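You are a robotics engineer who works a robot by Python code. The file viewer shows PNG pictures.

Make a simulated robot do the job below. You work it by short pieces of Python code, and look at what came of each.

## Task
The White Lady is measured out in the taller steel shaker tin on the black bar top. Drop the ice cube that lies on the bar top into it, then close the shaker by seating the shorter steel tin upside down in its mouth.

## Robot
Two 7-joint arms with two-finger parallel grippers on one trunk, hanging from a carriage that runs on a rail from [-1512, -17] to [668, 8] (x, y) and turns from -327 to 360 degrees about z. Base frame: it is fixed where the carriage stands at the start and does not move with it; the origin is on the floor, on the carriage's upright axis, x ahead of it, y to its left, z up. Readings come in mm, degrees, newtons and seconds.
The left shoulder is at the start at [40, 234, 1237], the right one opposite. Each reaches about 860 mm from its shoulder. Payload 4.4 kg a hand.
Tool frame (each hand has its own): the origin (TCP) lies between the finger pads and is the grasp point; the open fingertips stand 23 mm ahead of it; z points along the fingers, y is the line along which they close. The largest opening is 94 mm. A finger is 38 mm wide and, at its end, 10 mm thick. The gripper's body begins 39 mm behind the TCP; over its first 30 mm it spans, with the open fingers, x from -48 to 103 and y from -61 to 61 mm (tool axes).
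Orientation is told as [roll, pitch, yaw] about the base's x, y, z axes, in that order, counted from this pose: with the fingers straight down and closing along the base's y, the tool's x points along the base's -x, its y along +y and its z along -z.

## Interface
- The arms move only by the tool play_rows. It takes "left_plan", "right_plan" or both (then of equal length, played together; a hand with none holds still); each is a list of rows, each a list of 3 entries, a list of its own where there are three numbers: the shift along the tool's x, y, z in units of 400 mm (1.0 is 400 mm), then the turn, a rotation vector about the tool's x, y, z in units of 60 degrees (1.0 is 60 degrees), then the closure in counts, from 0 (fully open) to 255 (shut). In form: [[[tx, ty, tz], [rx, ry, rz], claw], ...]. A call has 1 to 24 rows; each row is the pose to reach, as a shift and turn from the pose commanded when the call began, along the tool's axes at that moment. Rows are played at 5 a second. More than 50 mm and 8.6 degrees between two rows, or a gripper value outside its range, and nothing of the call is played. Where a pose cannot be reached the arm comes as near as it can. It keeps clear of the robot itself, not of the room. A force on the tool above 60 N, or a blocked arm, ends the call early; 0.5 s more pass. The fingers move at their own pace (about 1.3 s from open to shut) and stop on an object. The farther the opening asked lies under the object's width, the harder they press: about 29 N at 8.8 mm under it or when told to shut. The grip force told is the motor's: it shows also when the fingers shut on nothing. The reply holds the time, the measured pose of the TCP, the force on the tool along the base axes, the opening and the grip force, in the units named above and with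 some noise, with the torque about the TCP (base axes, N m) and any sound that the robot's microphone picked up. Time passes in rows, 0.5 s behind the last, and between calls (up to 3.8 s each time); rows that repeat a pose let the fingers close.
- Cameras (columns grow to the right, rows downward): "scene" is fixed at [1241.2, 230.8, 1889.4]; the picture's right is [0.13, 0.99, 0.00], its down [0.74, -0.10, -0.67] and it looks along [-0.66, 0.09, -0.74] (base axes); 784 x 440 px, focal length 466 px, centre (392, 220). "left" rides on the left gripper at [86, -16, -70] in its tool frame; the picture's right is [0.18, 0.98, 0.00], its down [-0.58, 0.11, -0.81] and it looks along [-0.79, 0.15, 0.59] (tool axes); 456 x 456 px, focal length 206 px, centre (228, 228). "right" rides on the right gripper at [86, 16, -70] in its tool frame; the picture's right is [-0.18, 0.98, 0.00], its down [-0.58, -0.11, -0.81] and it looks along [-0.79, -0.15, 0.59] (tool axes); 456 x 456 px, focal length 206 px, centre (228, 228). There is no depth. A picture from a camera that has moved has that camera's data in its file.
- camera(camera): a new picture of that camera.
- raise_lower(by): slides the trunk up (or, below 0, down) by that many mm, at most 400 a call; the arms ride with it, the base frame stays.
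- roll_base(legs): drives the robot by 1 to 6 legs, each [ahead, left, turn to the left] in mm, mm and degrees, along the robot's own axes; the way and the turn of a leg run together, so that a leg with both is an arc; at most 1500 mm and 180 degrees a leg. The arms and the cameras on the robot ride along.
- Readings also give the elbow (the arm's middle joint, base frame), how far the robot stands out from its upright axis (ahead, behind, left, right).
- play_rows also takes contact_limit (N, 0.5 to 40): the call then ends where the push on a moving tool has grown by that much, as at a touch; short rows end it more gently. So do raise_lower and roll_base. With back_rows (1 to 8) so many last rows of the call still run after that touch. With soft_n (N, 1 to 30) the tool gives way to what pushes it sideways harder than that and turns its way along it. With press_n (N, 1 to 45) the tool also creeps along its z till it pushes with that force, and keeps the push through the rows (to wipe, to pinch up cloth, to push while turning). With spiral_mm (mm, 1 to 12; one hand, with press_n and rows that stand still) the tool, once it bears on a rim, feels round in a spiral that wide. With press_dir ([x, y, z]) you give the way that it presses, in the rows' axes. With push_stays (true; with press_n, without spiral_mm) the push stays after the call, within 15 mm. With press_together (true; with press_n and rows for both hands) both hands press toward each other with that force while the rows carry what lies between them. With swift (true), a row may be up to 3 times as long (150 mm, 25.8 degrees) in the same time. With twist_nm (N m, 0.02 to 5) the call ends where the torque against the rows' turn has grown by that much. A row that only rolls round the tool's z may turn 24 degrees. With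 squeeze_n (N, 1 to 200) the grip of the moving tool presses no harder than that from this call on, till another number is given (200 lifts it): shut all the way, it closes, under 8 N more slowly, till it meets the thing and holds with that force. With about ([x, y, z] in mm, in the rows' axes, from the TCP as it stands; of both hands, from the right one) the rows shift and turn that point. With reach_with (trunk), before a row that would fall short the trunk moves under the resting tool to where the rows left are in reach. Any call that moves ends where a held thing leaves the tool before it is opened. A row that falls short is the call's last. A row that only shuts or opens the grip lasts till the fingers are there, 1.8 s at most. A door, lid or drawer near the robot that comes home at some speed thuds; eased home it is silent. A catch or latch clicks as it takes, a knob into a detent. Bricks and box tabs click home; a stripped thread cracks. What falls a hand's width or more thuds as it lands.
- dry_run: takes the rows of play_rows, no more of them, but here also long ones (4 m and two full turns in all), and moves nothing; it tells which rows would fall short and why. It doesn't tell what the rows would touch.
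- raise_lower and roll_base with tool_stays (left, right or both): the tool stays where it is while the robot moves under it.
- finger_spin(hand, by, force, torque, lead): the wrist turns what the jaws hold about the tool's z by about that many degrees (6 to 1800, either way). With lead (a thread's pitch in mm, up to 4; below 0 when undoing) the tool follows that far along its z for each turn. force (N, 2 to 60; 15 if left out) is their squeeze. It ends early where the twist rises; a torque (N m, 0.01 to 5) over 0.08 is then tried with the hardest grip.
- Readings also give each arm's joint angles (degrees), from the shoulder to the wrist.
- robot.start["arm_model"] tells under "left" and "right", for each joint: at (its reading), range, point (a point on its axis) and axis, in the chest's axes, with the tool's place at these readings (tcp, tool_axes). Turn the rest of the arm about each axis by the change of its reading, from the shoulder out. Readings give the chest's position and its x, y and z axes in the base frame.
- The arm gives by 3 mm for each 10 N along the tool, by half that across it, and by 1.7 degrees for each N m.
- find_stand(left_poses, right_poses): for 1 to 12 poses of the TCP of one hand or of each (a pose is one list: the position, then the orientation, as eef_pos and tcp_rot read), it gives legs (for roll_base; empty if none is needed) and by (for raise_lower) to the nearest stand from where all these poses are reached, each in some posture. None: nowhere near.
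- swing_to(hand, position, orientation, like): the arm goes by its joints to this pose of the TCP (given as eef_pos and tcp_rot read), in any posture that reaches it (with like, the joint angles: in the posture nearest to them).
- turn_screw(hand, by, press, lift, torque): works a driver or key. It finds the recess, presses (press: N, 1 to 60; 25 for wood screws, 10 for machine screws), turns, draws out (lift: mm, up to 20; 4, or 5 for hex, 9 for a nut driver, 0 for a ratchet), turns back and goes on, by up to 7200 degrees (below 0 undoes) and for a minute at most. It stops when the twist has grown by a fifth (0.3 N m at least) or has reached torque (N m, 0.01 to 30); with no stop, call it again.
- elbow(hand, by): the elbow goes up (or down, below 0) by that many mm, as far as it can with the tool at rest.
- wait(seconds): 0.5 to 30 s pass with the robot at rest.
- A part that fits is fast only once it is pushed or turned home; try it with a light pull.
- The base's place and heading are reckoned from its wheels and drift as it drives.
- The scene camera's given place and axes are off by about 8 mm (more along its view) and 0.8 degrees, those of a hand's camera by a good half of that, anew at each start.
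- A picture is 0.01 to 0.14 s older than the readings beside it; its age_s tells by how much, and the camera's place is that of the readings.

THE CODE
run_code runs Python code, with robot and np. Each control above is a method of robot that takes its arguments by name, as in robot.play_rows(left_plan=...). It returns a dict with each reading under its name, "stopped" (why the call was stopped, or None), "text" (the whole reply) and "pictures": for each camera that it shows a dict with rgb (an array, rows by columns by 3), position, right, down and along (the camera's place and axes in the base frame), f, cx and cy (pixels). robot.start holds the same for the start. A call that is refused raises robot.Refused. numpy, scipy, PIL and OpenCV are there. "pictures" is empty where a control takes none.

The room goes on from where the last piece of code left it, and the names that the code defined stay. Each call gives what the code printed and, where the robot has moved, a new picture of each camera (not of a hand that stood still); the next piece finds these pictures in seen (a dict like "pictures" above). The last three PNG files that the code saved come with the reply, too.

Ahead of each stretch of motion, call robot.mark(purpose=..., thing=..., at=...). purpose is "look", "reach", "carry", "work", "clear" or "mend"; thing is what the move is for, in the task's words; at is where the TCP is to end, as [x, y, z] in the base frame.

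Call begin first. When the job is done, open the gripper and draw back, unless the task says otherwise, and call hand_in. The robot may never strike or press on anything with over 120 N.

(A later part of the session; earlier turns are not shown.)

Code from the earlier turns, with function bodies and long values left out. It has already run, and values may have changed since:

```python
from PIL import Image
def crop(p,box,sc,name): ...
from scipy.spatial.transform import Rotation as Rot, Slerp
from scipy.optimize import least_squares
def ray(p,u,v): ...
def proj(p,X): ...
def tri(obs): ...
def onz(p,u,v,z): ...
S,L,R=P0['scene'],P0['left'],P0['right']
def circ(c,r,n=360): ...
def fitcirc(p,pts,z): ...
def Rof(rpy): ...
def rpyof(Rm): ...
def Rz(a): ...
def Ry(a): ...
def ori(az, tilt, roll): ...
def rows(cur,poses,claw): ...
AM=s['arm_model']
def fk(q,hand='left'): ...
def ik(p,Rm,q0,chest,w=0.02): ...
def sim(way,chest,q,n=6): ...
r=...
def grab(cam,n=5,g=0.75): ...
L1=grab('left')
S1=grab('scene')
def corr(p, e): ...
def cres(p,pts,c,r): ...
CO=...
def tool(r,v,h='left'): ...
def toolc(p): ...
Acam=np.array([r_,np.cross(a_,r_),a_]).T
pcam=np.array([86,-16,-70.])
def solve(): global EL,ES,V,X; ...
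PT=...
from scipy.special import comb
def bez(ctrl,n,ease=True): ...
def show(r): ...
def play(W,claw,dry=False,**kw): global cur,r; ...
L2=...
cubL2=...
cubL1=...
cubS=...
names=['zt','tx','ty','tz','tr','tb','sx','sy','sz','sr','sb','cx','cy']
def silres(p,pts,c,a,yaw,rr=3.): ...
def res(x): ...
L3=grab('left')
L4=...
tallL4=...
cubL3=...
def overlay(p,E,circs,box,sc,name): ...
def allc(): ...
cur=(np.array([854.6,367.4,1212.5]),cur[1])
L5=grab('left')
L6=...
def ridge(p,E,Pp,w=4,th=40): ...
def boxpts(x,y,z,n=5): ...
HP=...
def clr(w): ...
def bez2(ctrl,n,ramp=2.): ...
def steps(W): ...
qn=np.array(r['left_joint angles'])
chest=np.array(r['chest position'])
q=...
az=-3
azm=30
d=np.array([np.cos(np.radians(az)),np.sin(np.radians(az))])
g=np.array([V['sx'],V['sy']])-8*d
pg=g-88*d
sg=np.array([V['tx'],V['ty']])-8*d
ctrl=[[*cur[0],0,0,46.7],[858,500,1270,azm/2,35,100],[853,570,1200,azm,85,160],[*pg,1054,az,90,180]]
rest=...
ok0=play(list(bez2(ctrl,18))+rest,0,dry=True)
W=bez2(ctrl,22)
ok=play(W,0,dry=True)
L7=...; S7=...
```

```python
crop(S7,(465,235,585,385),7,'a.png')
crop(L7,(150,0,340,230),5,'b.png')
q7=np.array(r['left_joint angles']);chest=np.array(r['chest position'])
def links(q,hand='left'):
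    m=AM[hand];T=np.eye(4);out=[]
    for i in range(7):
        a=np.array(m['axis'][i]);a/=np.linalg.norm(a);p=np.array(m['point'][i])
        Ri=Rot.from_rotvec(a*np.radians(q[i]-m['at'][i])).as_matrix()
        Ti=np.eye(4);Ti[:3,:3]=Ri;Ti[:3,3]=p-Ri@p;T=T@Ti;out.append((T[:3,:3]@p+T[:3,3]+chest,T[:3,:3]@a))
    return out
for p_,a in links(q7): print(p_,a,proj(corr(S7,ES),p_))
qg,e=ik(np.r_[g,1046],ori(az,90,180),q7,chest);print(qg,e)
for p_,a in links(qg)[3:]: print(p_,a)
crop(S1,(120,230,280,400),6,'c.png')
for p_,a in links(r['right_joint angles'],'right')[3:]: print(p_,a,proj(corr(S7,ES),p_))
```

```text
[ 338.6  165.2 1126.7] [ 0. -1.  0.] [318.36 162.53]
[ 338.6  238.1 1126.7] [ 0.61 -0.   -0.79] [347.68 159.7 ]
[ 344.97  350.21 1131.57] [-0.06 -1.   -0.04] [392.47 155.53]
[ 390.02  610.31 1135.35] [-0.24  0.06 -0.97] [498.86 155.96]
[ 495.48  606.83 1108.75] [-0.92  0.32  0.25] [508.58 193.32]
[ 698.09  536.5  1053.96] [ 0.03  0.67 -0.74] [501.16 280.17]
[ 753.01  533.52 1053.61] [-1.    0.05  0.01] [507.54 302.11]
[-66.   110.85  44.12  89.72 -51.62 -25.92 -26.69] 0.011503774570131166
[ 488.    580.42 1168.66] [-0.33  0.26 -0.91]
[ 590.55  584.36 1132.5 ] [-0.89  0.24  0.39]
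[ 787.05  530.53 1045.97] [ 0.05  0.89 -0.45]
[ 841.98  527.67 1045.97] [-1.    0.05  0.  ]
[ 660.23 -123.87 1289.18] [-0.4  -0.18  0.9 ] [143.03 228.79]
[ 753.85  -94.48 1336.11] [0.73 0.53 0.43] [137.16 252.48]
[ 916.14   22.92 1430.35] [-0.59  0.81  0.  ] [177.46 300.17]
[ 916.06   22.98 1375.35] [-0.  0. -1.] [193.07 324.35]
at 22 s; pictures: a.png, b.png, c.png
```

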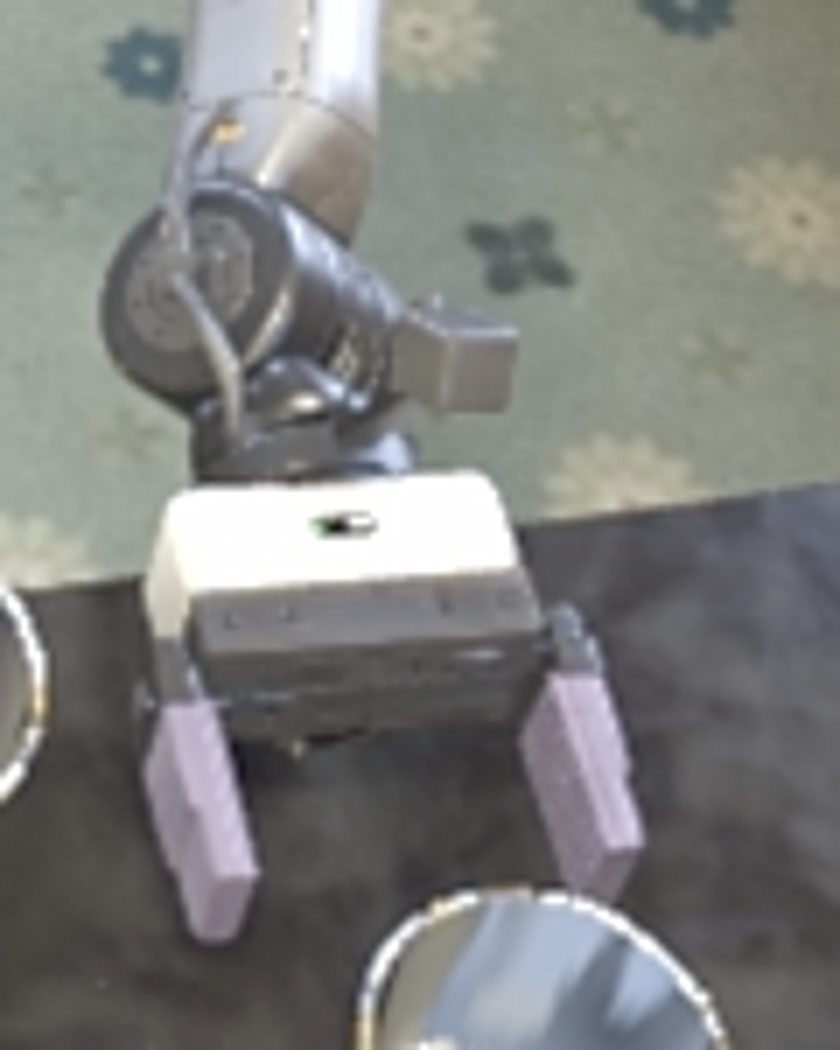

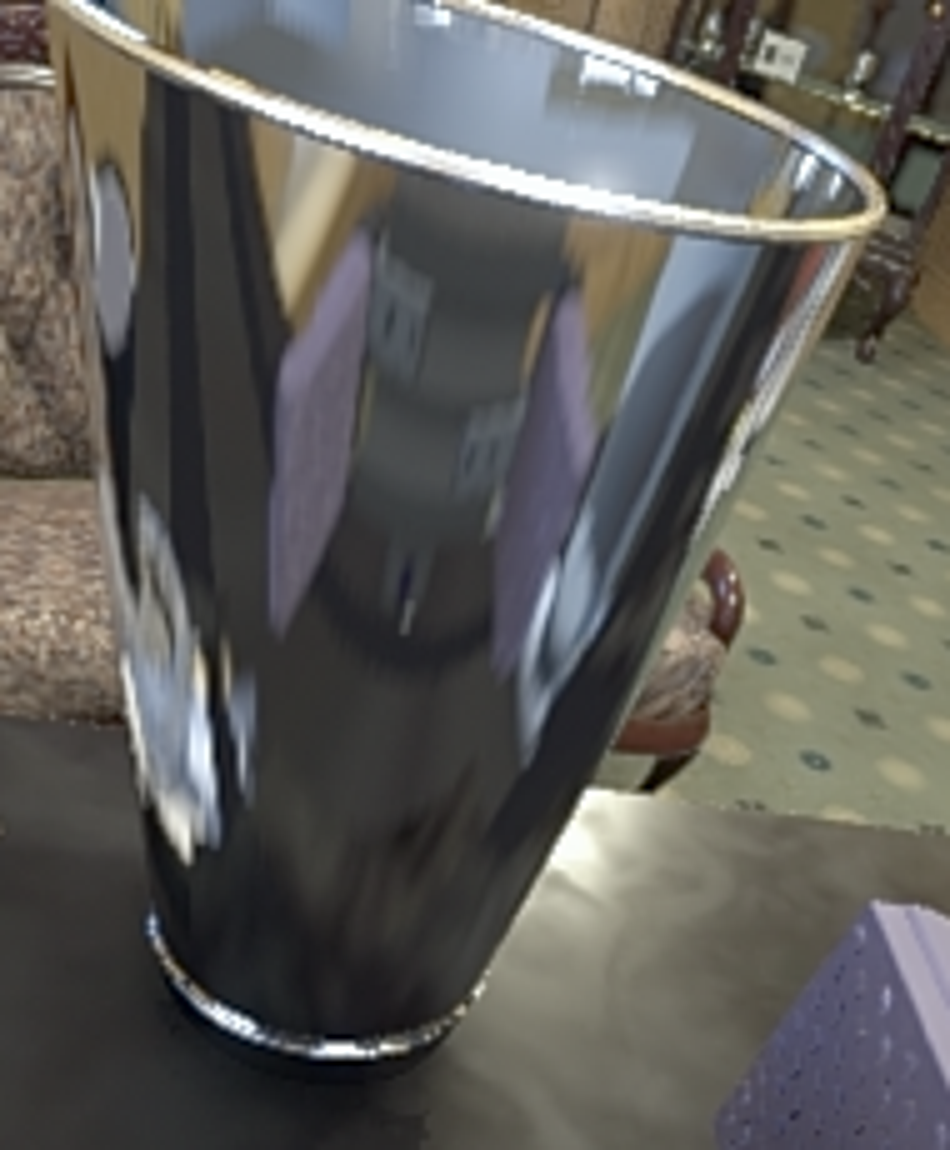

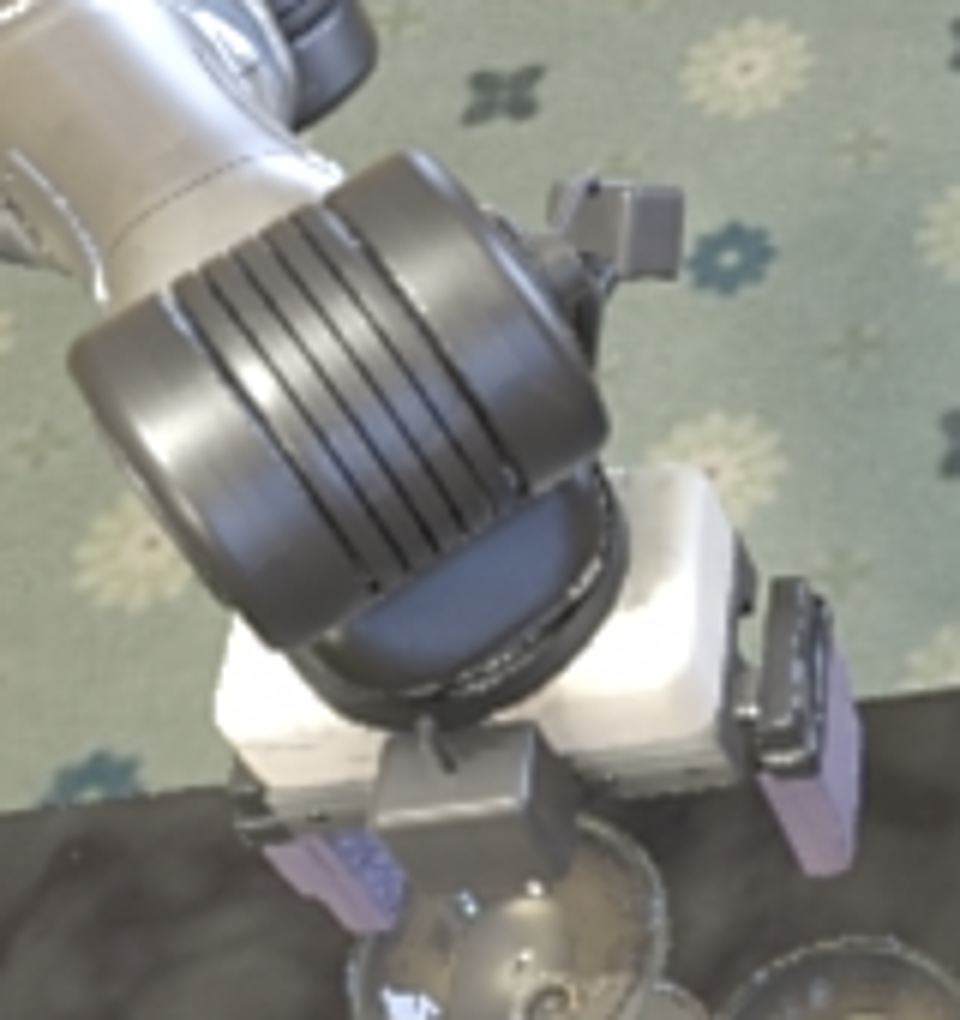

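```python
shL7=np.array([(70,8),(140,48),(240,98),(350,138),(470,175),(600,207),(720,226),(800,230),(860,220),(876,200),(850,168),(780,125),(700,88),(600,48),(510,14)])/5+[150,0]
shL7b=np.array([(153,930),(175,975),(230,1020),(290,1044),(350,1050),(410,1043),(460,1015),(480,990)])/5+[150,0]
def repose(p,tcp):
    q=dict(p);q['position']=np.array(p['position'])+np.array(tcp)-toolc(p)[0];return q
L6r=repose(L6,[854.8,367.7,1224.8]);L4r=repose(L4,[854.7,367.3,1212.6]);L7r=repose(L7,[860.2,527.4,1053.1]);L5r=repose(L5,[855,367.4,1142.5])
L2r=repose(L2,[771.7,226.7,1072.8]);L3r=repose(L3,[773.7,226.9,1007.5])
CO=CO[:10]+[('L',L4r,tallL4,'t'),('L',L7r,shL7,'s'),('L',L7r,shL7b,'sb')]
SIL=[('L',L2r,cubL2),('L',L1,cubL1),('S',S,cubS),('L',L3r,cubL3[[0,1,2,5,6,7]])]
cs=allc()
for p,j,g_,w in [(L6r,0,'t',4),(L6r,2,'s',4),(L4r,2,'s',4),(L5r,0,'t',7)]:
    pts=ridge(p,EL,circ(*cs[j],n=40),w,60);e=cres(corr(p,EL),pts,*cs[j]);print(g_,len(pts),np.round(e,1))
    CO.append(('L',p,pts[np.abs(e)<3.5],g_))
views=[L,L1,L2r,L3r,L4r,L5r,L6r,L7r]
x0=np.r_[X[:27],10,np.zeros(6*len(views))]
def cam(x,k,p):
    q=corr(p,x[13:19] if k=='L' else x[19:25])
    for i,v in enumerate(views):
        if v is p: q=corr(q,x[28+6*i:34+6*i])
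    return q
def res(x):
    v=dict(zip(names,x));E={'L':x[13:19],'S':x[19:25]};hb=x[27]
    G={'t':([v['tx'],v['ty'],v['tz']],v['tr']),'tb':([v['tx'],v['ty'],v['zt']+hb],v['tb']),'s':([v['sx'],v['sy'],v['sz']],v['sr']),'sb':([v['sx'],v['sy'],v['zt']+hb],v['sb'])}
    out=[]
    for k,p,pts,g in CO: out.append(cres(cam(x,k,p),pts,*G[g])/(0.6 if len(g)==1 else 1.0))
    for k,p,Xp,uv,sg in PT: out.append((proj(corr(p,E[k]),Xp)-uv)/sg)
    c=np.array([x[11],x[12],x[0]+x[25]/2])
    for k,p,pts in SIL: out.append(silres(cam(x,k,p),pts,c,x[25],x[26])/1.2)
    out.append(E['L']/[4,4,10,.45,.45,.45]);out.append(E['S']/[7,7,18,.7,.7,.7])
    out.append((x[28:].reshape(-1,6)/[.5,.5,.5,.08,.08,.08]).ravel())
    return np.concatenate(out)
solve();print(X[25:28]);print(X[28:].reshape(-1,6))
print(Rot.from_matrix(Rof(r['left_tcp_rot'])@cur[1].T).as_rotvec(degrees=True))
```

```text
t 23 [ 0.2 -0.6 -0.2 -0.6 -0.6 -1.5 -1.6 -2.  -2.1 -0.9 -1.7 -1.3 -0.6 -0.4  0.3  0.1  0.6  0.9  1.1  0.3  0.3  0.3  0.4]
s 17 [-0.4 -0.3 -0.4 -0.4 -0.3 -0.1 -0.   0.4  1.1  1.4  1.8  1.4  1.6  1.4  0.8  0.8  0.8]
s 16 [ 0.3  0.4 -0.   0.1 -0.1  0.2  0.3  0.7  1.1  0.8  1.1  0.6  1.2  0.5  0.3  0.5]
t 21 [ 1.3  1.2  0.2 -0.9 -1.7 -2.5 -2.4 -2.8 -4.8 -3.2 -3.  -4.3 -2.7 -2.  -2.7 -2.6 -2.2 -0.6  0.1  1.2  2.1]
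{'zt': (977.6, 1.4), 'tx': (854.7, 0.5), 'ty': (367.7, 0.4), 'tz': (1156.6, 0.6), 'tr': (46.8, 0.2), 'tb': (34.2, 0.7), 'sx': (956.8, 0.9), 'sy': (521.6, 0.5), 'sz': (1111.8, 0.7), 'sr': (43.5, 0.2), 'sb': (33.5, 0.6), 'cx': (774.6, 0.9), 'cy': (226.3, 0.8)}
EL [ 1.04 -4.97 14.    0.06  0.16  0.22] [0.37 0.35 0.64 0.08 0.09 0.11] ES [-0.95  1.16  3.57  0.35 -0.18  0.45] rms 0.5083643650010085
[25.94 43.16 15.41]
[[-0.04 -0.08  0.01  0.02 -0.02  0.  ]
 [-0.    0.2  -0.18 -0.02 -0.   -0.  ]
 [ 0.01  0.22  0.17 -0.02  0.    0.  ]
 [ 0.07 -0.23 -0.19  0.01  0.    0.  ]
 [ 0.29  0.1   0.57  0.01  0.05  0.  ]
 [-0.17 -0.27 -0.03  0.07  0.    0.01]
 [-0.08 -0.18 -0.53  0.01 -0.01 -0.  ]
 [ 0.18 -0.15 -0.05 -0.05 -0.01  0.01]]
[-0.09  0.39 -0.2 ]
at 22 s; pictures: none, as the robot has not moved
```

```python
def allc(): return [([V['tx'],V['ty'],V['tz']],V['tr']),([V['tx'],V['ty'],V['zt']+X[27]],V['tb']),([V['sx'],V['sy'],V['sz']],V['sr']),([V['sx'],V['sy'],V['zt']+X[27]],V['sb'])]
cur=(np.array([860.3,527.4,1053.2]),Rof(r['left_tcp_rot']))
g=np.array([V['sx'],V['sy']])-10*d; sg=np.array([V['tx'],V['ty']])-10*d
W=bez([[*cur[0],az,90,180],[*g,1047,az,90,180]],8)
rest=[[*g,1150,az,90,180],[900,480,1260,az,90,90],[*sg,1260,az,90,0],[*sg,1180,az,90,0],[*(sg-90*d),1200,az,90,0]]
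if play(list(W)+rest,0,dry=True):
    robot.mark(purpose='reach',thing='shorter steel tin',at=[*np.round(g).tolist(),1047])
    play(np.vstack([W,W[-1:],W[-1:],W[-1:]]),[0]*9+[255,255],squeeze_n=200)
    L8=grab('left');S8=grab('scene');rg=r
    overlay(S8,ES,allc(),(470,300,620,440),6,'a.png')
    overlay(repose(L8,cur[0]),EL,allc(),(0,0,456,456),2,'b.png');print(toolc(L8)[0],cur[0])
```

```text
every row is in reach
stopped: None
clock: 25.4
left_eef_pos: [947.6, 521.6, 1048.6]
left_tcp_rot: [-146.0, 89.7, 31.1]
left_force: [0.0, 0.6, 0.0]
left_mean force: [0.08, 0.04, 0.27]
left_torque: [0.0, 0.0, 0.03]
left_gripper_width: 80.1
left_finger_force: 28.9
left_joint angles: [-56.6, 115.2, 29.1, 90.3, -52.8, -31.4, -19.1]
left_elbow: [500.2, 569.8, 1200.1]
left joints allow a turn about the tool's z of: [180.0, -200.0]
chest position: [298.6, 3.7, 1126.9]
[ 946.52  521.46 1048.87] [ 946.78  522.09 1047.  ]
at 25 s; pictures: scene, left, a.png, b.png
```

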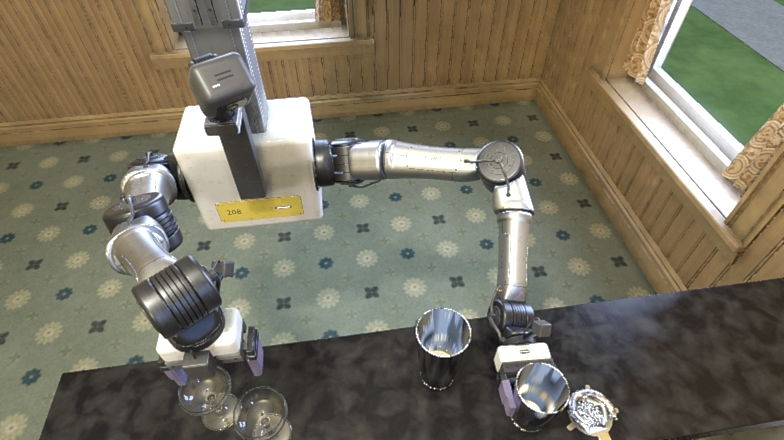

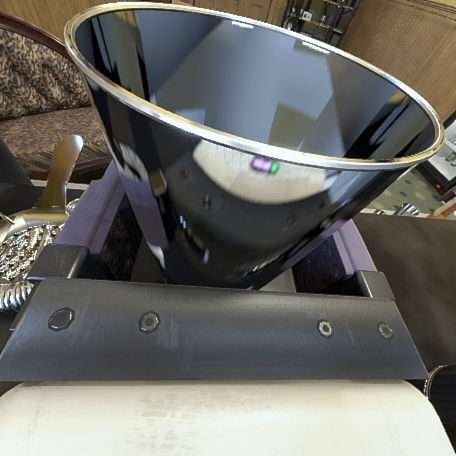

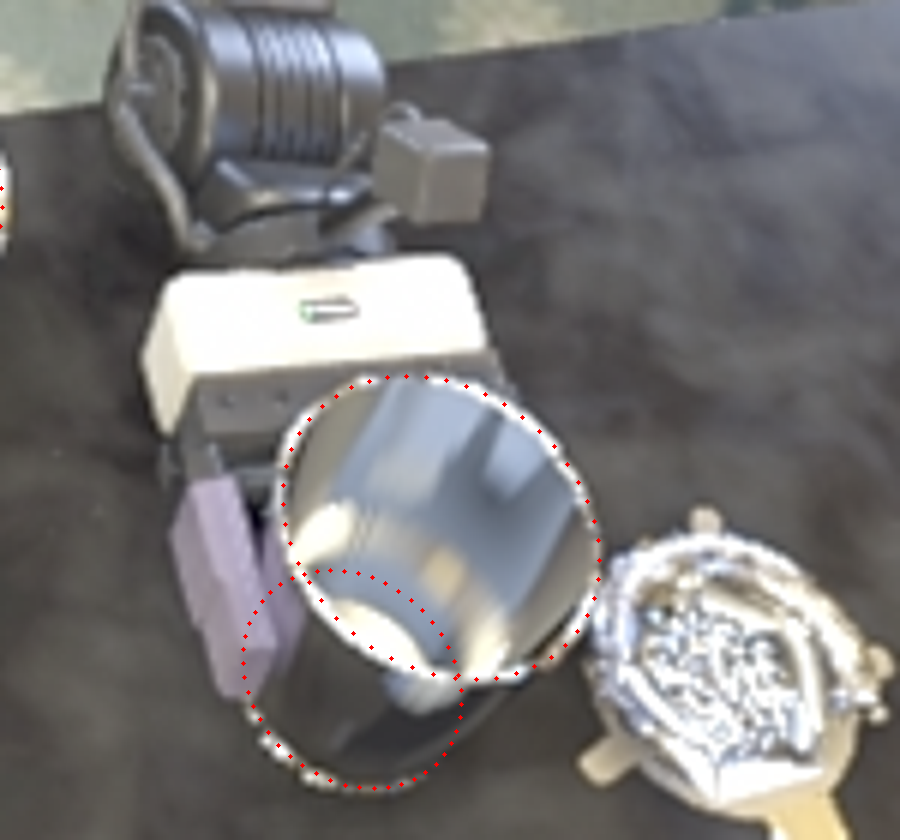

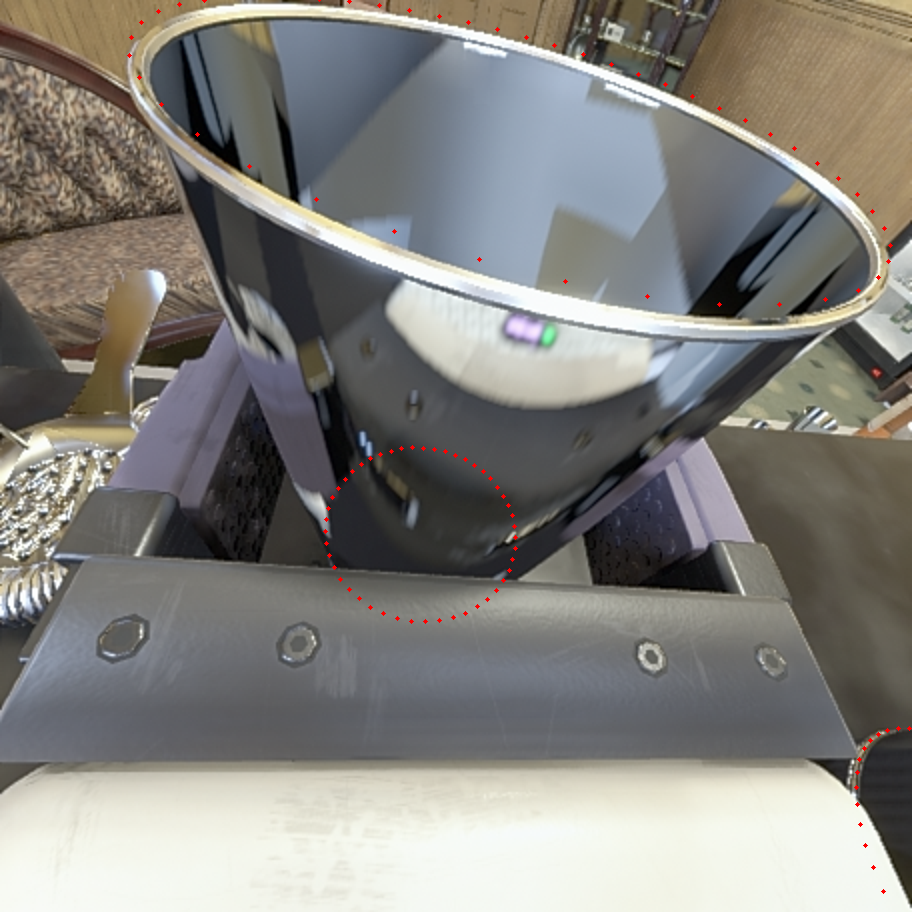

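```python
cur=(np.array([947.0,521.7,1048.4]),cur[1])
inc=np.array([0,3,6]+[8.5]*19+[6,3.5]);roll=180-np.cumsum(inc)
W=bez([[*cur[0],az,90,0],[947,522,1170,az,90,0],[880,540,1250,az,90,0],[835,480,1290,az,90,0],[*sg,1243,az,90,0]],24);W[:,5]=roll
tt=np.linspace(0,2*np.pi,24,endpoint=False)
TP=np.vstack([np.stack([np.full(24,x_),rr*np.cos(tt),10+rr*np.sin(tt)],1) for x_,rr in [(63.5,44.5),(30,42),(0,39),(-35,37),(-71,34)]])
HP0=HP.copy();HP=np.vstack([HP0,TP])
c_=np.array([clr(w) for w in W]);print(np.c_[W[:,:3],W[:,5],c_[:,0],c_[:,2]],steps(W))
if play(W,255,dry=True) and c_[:,0].min()>10:
    robot.mark(purpose='carry',thing='shorter steel tin',at=[*np.round(sg).tolist(),1200])
    play(W,255)
    L9=grab('left');S9=grab('scene');r9=r
    overlay(S9,ES,allc()[:2],(385,235,505,400),6,'a.png');print(toolc(L9)[0],cur[0])
    Image.fromarray(np.hstack([L8['rgb'][:200],L9['rgb'][:200]])).resize((1824,400)).save('b.png')
```

```text
[[ 946.95  521.73 1053.84  180.     56.31    5.2 ]
 [ 946.55  521.85 1064.71  177.     56.84   14.39]
 [ 945.18  522.17 1080.96  171.     54.78   27.88]
 [ 942.91  522.58 1097.11  162.5    50.61   41.53]
 [ 939.74  522.98 1113.1   154.     47.94   56.75]
 [ 935.69  523.27 1128.91  145.5    46.21   73.5 ]
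 [ 930.8   523.3  1144.47  137.     47.18   91.71]
 [ 925.08  522.95 1159.74  128.5    54.65  111.29]
 [ 918.58  522.02 1174.67  120.     46.08  129.21]
 [ 911.34  520.31 1189.19  111.5    44.6   143.8 ]
 [ 903.43  517.55 1203.18  103.     43.98  159.36]
 [ 894.95  513.43 1216.48   94.5    43.34  175.68]
 [ 886.07  507.56 1228.83   86.     50.94  188.25]
 [ 877.07  499.58 1239.83   77.5    54.73  196.14]
 [ 868.41  489.23 1248.94   69.     54.66  200.78]
 [ 860.64  476.59 1255.65   60.5    55.78  195.96]
 [ 854.25  462.16 1259.68   52.     49.52  190.26]
 [ 849.47  446.65 1261.13   43.5    48.09  184.  ]
 [ 846.23  430.7  1260.38   35.     30.08  177.72]
 [ 844.35  414.7  1257.86   26.5    24.56  171.98]
 [ 843.6   398.88 1253.94   18.     19.73  167.22]
 [ 843.79  383.37 1248.91    9.5    14.59  163.75]
 [ 844.36  373.21 1245.06    3.5    13.32  162.41]
 [ 844.76  368.2  1243.      0.     12.36  162.36]] (np.float64(16.313067827755923), np.float64(8.500000000000016))
every row is in reach
stopped: None
clock: 30.5
left_eef_pos: [842.8, 366.7, 1241.8]
left_tcp_rot: [140.2, -89.5, -142.9]
left_force: [0.9, -0.4, -1.5]
left_torque: [-0.04, 0.01, 0.0]
left_gripper_width: 80.1
left_finger_force: 28.4
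left_joint angles: [-34.4, 107.8, 46.6, 124.1, 18.1, -43.3, 89.3]
left_elbow: [431.7, 584.5, 1226.8]
left joints allow a turn about the tool's z of: [330.0, -90.0]
chest position: [298.5, 3.6, 1126.9]
[ 843.31  368.21 1242.23] [ 844.76  368.2  1243.  ]
at 31 s; pictures: scene, left, a.png, b.png
```

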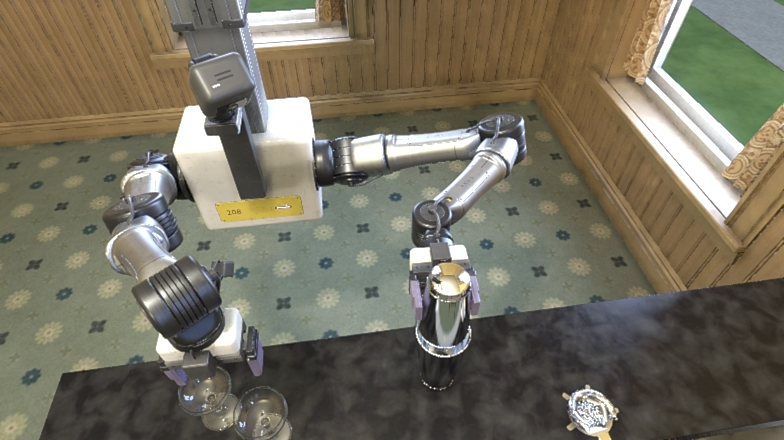

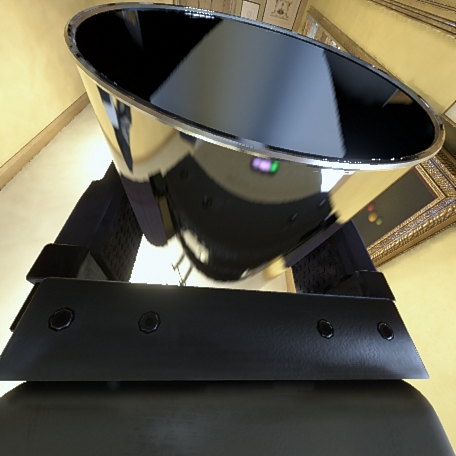

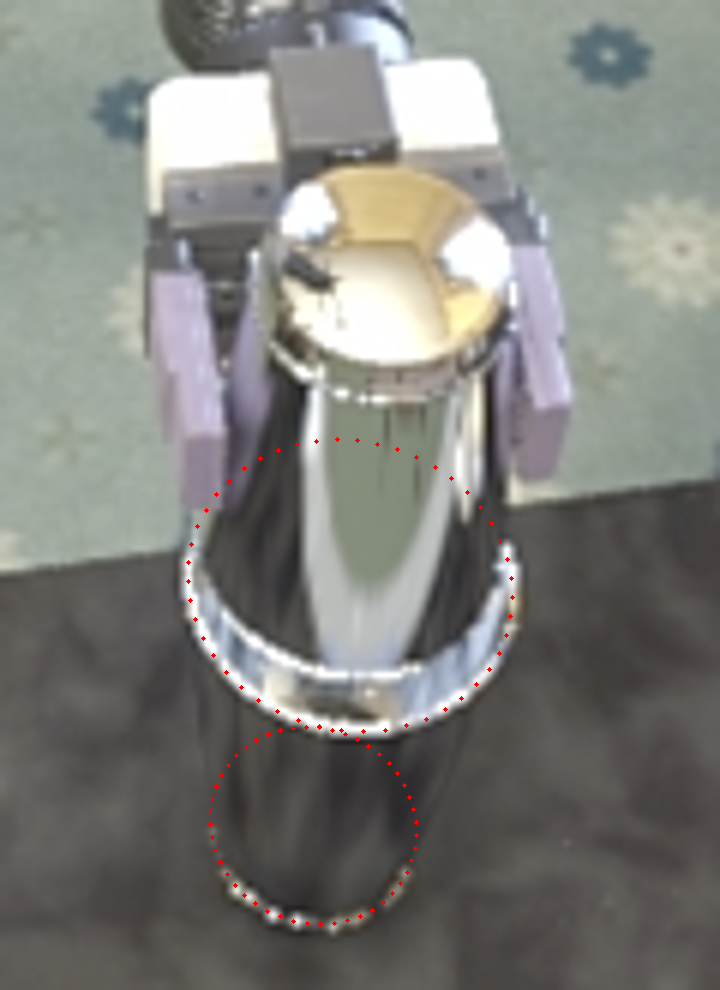

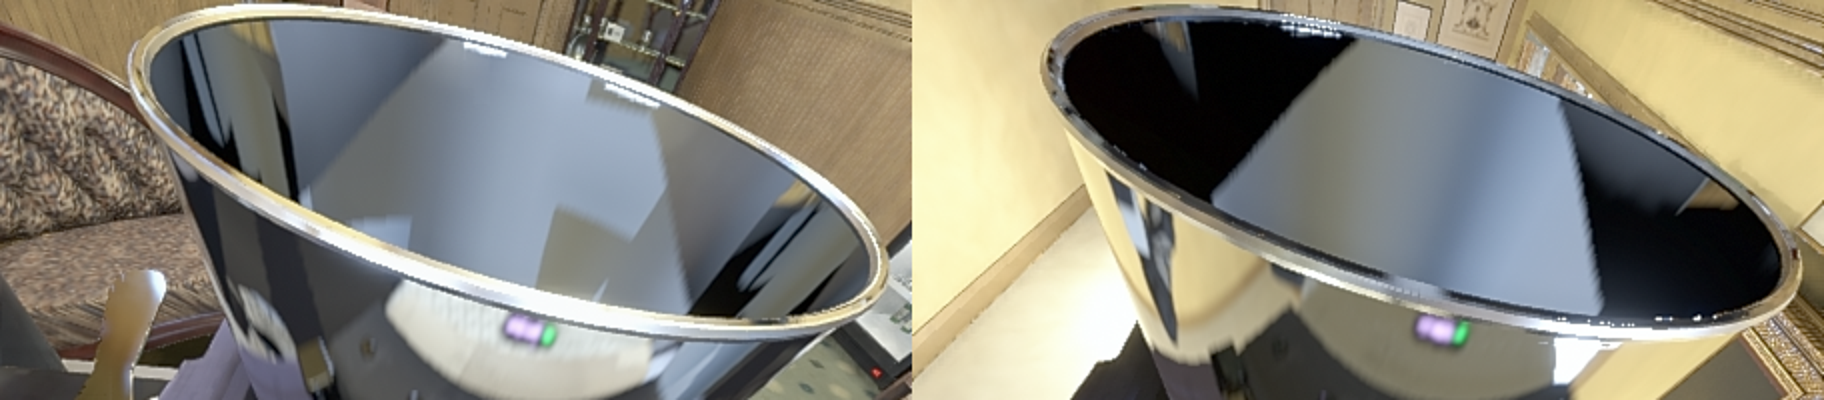

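```python
# rim in the tool frame from the hand camera
TC=dict(position=pcam,right=Acam[:,0],down=Acam[:,1],along=Acam[:,2],f=L['f'],cx=228.,cy=228.)
rimL8=np.array([(138,65),(160,32),(230,12),(330,14),(430,30),(530,53),(630,86),(730,129),(810,178),(860,222),(880,270),(850,305),(780,326),(680,326),(580,312),(480,288),(380,255),(290,215),(215,170),(160,118)])/2
def circ3(c,n,r,m=180):
    n=np.array(n,float)/np.linalg.norm(n);a=np.cross(n,[0,1,0]);a/=np.linalg.norm(a);b=np.cross(n,a);t=np.linspace(0,2*np.pi,m,endpoint=False)
    return np.array(c)+r*(np.outer(np.cos(t),a)+np.outer(np.sin(t),b))
def cres3(p,pts,Pp):
    C=proj(p,Pp);out=[];m=len(C)
    for x in pts:
        i=np.argmin(((C-x)**2).sum(1));t=C[(i+1)%m]-C[i-1];t/=np.linalg.norm(t);dd=x-C[i];out.append(t[0]*dd[1]-t[1]*dd[0])
    return np.array(out)
f=least_squares(lambda a:cres3(corr(TC,EL),rimL8,circ3(a[:3],[1,a[3],a[4]],V['sr'])),[63,0,10,0,0]);print(f.x[:3],np.degrees(f.x[3:]),f.fun.std())
Rg=Rof(rg['left_tcp_rot']);print('from grasp',Rg.T@(np.array([V['sx'],V['sy'],V['sz']])-[947.1,521.6,1048.6]),np.degrees(Rg.T@[0,0,1]))
R9=Rof(r9['left_tcp_rot']);p9=np.array([843.0,367.3,1242.0])
print('rim now',p9+R9@f.x[:3],'axis',np.degrees(R9[:,0]),Rot.from_matrix(R9@cur[1].T).as_rotvec(degrees=True))
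Sc=corr(S9,ES)
arc=np.array([(197,575),(215,610),(250,643),(300,668),(350,677),(400,672),(450,648),(485,610),(503,560)])/6+[385,235]
zr=(p9+R9@f.x[:3])[2]
f2=least_squares(lambda a:cres(Sc,arc,[a[0],a[1],zr],V['sr']),[854,367]);print('scene rim',f2.x,zr,f2.fun.std())
top=np.array([(278,245),(300,195),(340,170),(390,165),(440,175),(485,210),(510,265),(495,320),(450,355),(395,365),(340,350),(295,310)])/6+[385,235]
print('scene base',fitcirc(Sc,top,zr+134))
pts=ridge(S9,ES,circ([V['tx'],V['ty'],V['tz']],V['tr'],40),2,25)
f3=least_squares(lambda a:cres(Sc,pts,[a[0],a[1],V['tz']],V['tr']),[854,367],loss='soft_l1',f_scale=.3);print('scene tall',f3.x,len(pts))
overlay(S9,ES,[([*f2.x,zr],V['sr']),([*f3.x,V['tz']],V['tr'])],(408,310,478,365),14,'a.png')
```

```text
[63.14 -0.04  9.73] [-0.06  0.26] 0.7349803665897525
from grasp [63.15 -0.64  9.93] [57.29 -0.17  0.25]
rim now [ 853.16  367.13 1178.93] axis [  0.4    0.3  -57.29] [ 0.3 -0.4  0.3]
scene rim [852.97 365.1 ] 1178.9293232344946 0.28745163132461654
scene base (array([852.41, 367.21,  29.63]), np.float64(0.5768211128792695))
scene tall [853.5 368.2] 21
at 31 s; pictures: a.png
```

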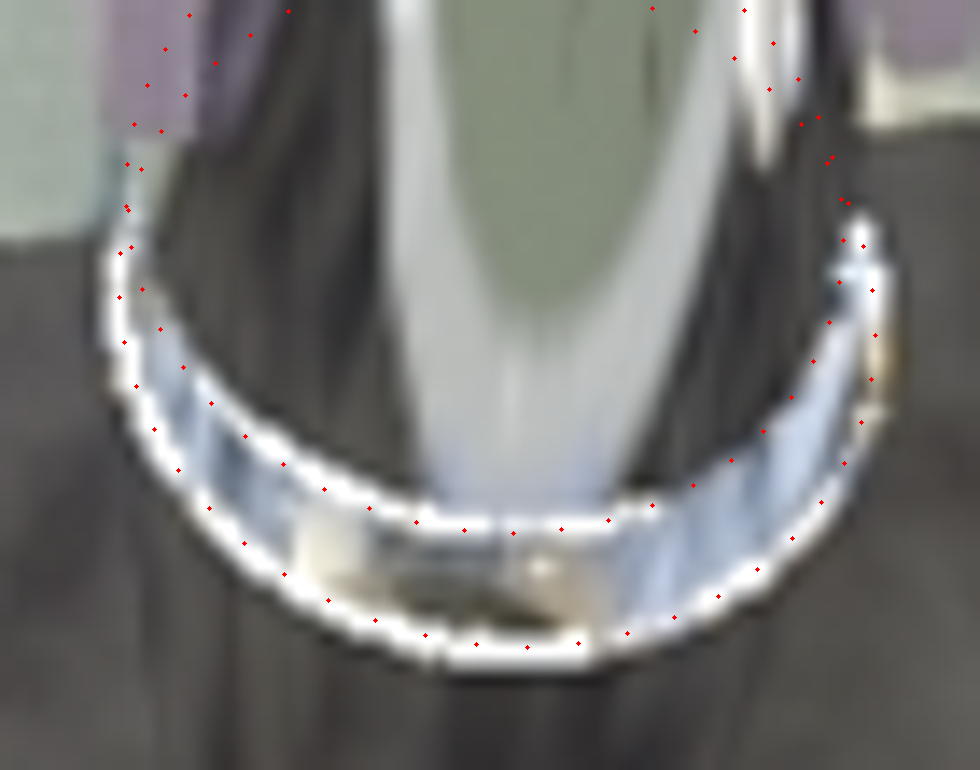

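```python
cur=(np.array([842.8,366.4,1242.0]),R9)
W=np.array([[844.9,368.2,z,az,90,0] for z in np.arange(1238,1181,-4)])
robot.mark(purpose='carry',thing='shorter steel tin',at=[845,368,1198])
play(W,255,contact_limit=3.5)
L10=grab('left');S10=grab('scene')
overlay(S10,ES,allc()[:2],(385,245,505,400),6,'a.png');print(toolc(L10)[0],cur[0])
Image.fromarray(np.hstack([L9['rgb'][:200],L10['rgb'][:200]])).resize((1824,400)).save('b.png')
```

```text
stopped: stopped in row 13 (left hand): the force on the tool changed by as much as was asked; the commanded pose now lies on the row's line, as far along as the tool got
clock: 33.7
left_eef_pos: [846.3, 368.5, 1197.9]
left_tcp_rot: [18.9, -89.9, -22.2]
left_force: [-0.4, -0.8, 0.2]
left_torque: [0.06, -0.01, 0.01]
left_gripper_width: 80.1
left_finger_force: 28.8
left_joint angles: [-40.0, 106.2, 45.9, 125.5, 9.4, -43.1, 94.8]
left_elbow: [437.5, 590.9, 1212.6]
left joints allow a turn about the tool's z of: [330.0, -90.0]
chest position: [298.7, 3.9, 1126.8]
stopped in row 13 (left hand): the force on the tool changed by as much as was asked; the commanded pose now lies on the row's line, as far along as the tool got
[ 846.36  368.72 1197.77] [ 846.3  368.5 1197.9]
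at 34 s; pictures: scene, left, a.png, b.png
```

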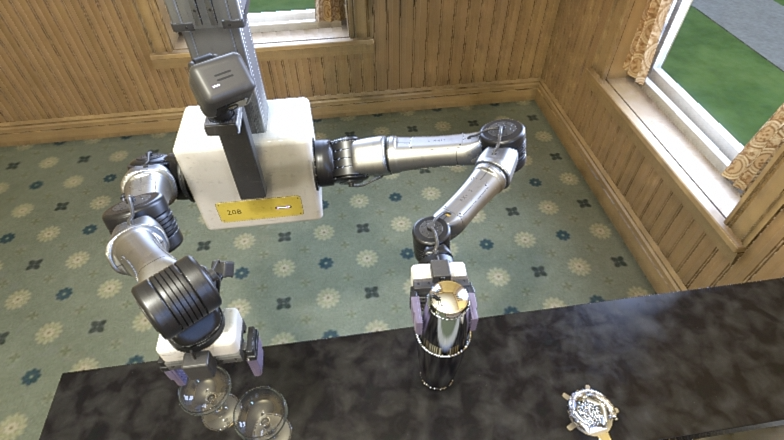

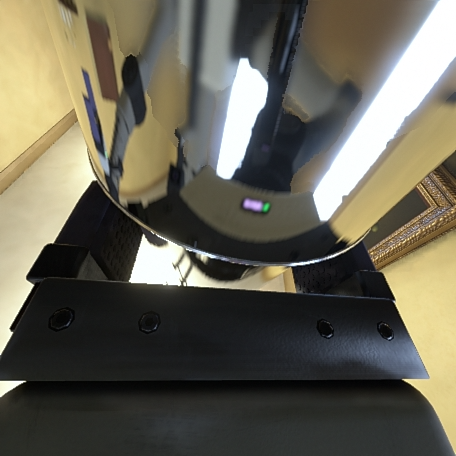

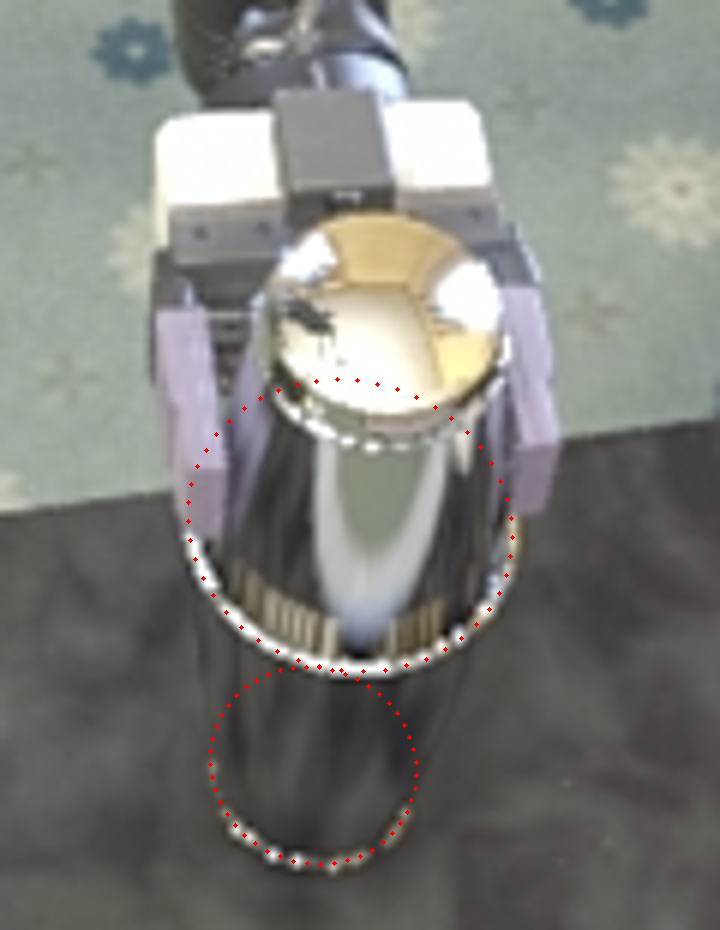

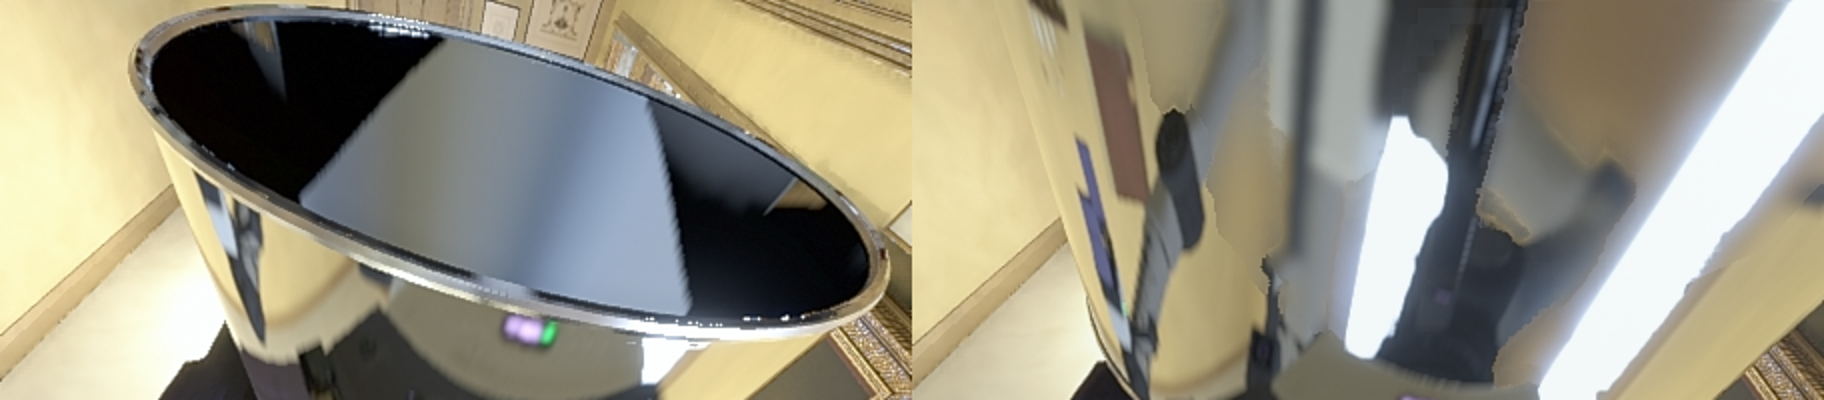

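```python
robot.mark(purpose='work',thing='shorter steel tin',at=[846,368,1195])
r=robot.play_rows(left_plan=[[[0,0,0],[0,0,0],255]]*9,press_n=28,press_dir=[1,0,0]);show(r)
L11=grab('left');S11=grab('scene')
overlay(S11,ES,allc()[:2],(385,245,505,400),6,'a.png');print(toolc(L11)[0])
Image.fromarray(np.hstack([L10['rgb'][120:320],L11['rgb'][120:320]])).resize((1824,400)).save('b.png')
```

```text
stopped: None
clock: 35.9
left_eef_pos: [845.9, 367.5, 1192.6]
left_tcp_rot: [-171.4, -88.9, 168.0]
left_force: [-3.4, -0.7, 23.3]
left_mean force: [-2.83, -1.06, 20.74]
left_torque: [-0.17, -0.12, -0.04]
left_gripper_width: 80.7
left_finger_force: 29.2
left_joint angles: [-41.6, 105.7, 46.3, 126.0, 5.9, -43.5, 97.0]
left_elbow: [437.8, 590.5, 1204.4]
left joints allow a turn about the tool's z of: [330.0, -80.0]
chest position: [300.8, 3.5, 1127.6]
heard: snap
[ 845.54  369.43 1193.05]
at 36 s; pictures: scene, left, a.png, b.png
```

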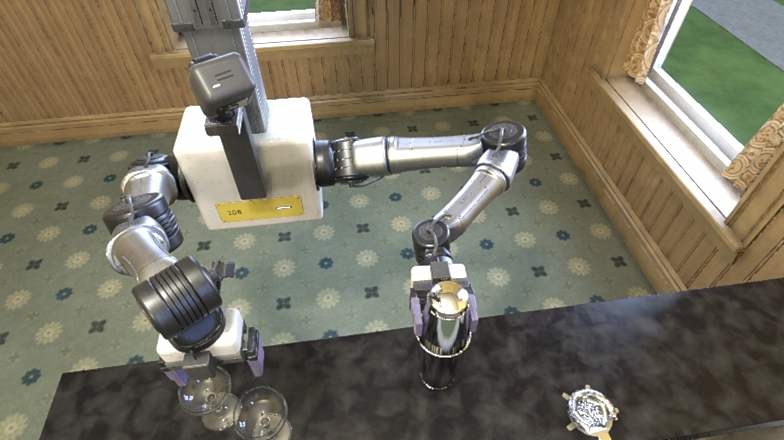

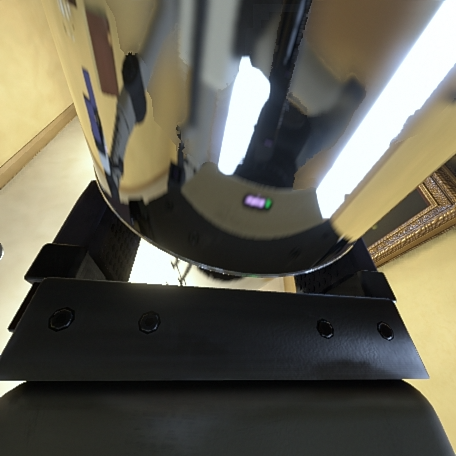

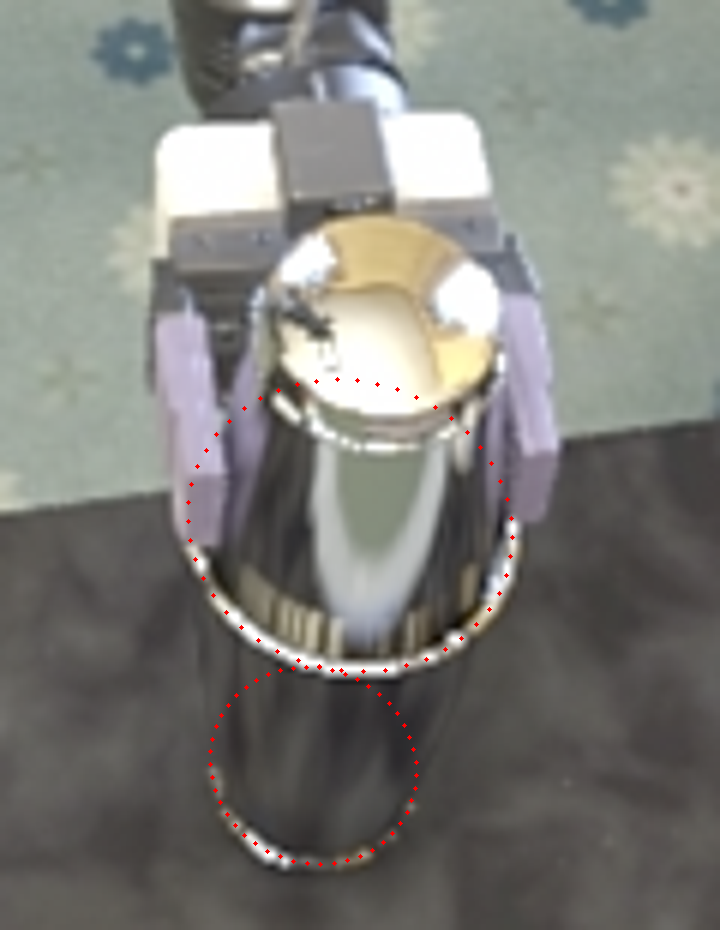

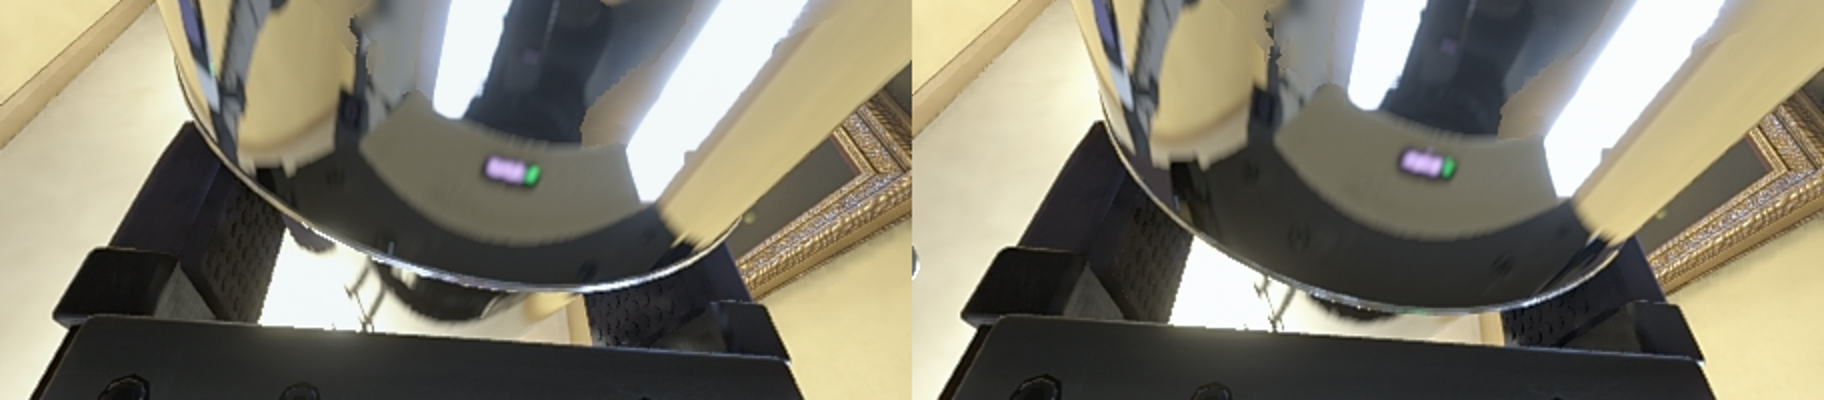

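```python
robot.mark(purpose='work',thing='shorter steel tin',at=[846,368,1201])
r=robot.play_rows(left_plan=[[[-h/400,0,0],[0,0,0],255] for h in (2,4.5,7,9,9,9,9,9)]);show(r)
L12=grab('left');S12=grab('scene')
overlay(S12,ES,allc()[:2],(385,245,505,400),6,'a.png');print(toolc(L12)[0])
Image.fromarray(np.hstack([L11['rgb'][120:320],L12['rgb'][120:320]])).resize((1824,400)).save('b.png')
```

```text
stopped: None
clock: 37.5
left_eef_pos: [846.0, 367.4, 1192.3]
left_tcp_rot: [-163.2, -89.7, 160.0]
left_force: [-0.2, 0.6, 2.7]
left_mean force: [0.1, -0.32, 2.88]
left_torque: [0.01, -0.13, -0.04]
left_gripper_width: 80.7
left_finger_force: 28.8
left_joint angles: [-40.8, 106.0, 45.8, 125.7, 7.6, -43.2, 96.0]
left_elbow: [439.1, 593.5, 1208.7]
left joints allow a turn about the tool's z of: [330.0, -80.0]
chest position: [299.3, 3.8, 1127.1]
[ 846.4   369.21 1192.38]
at 38 s; pictures: scene, left, a.png, b.png
```

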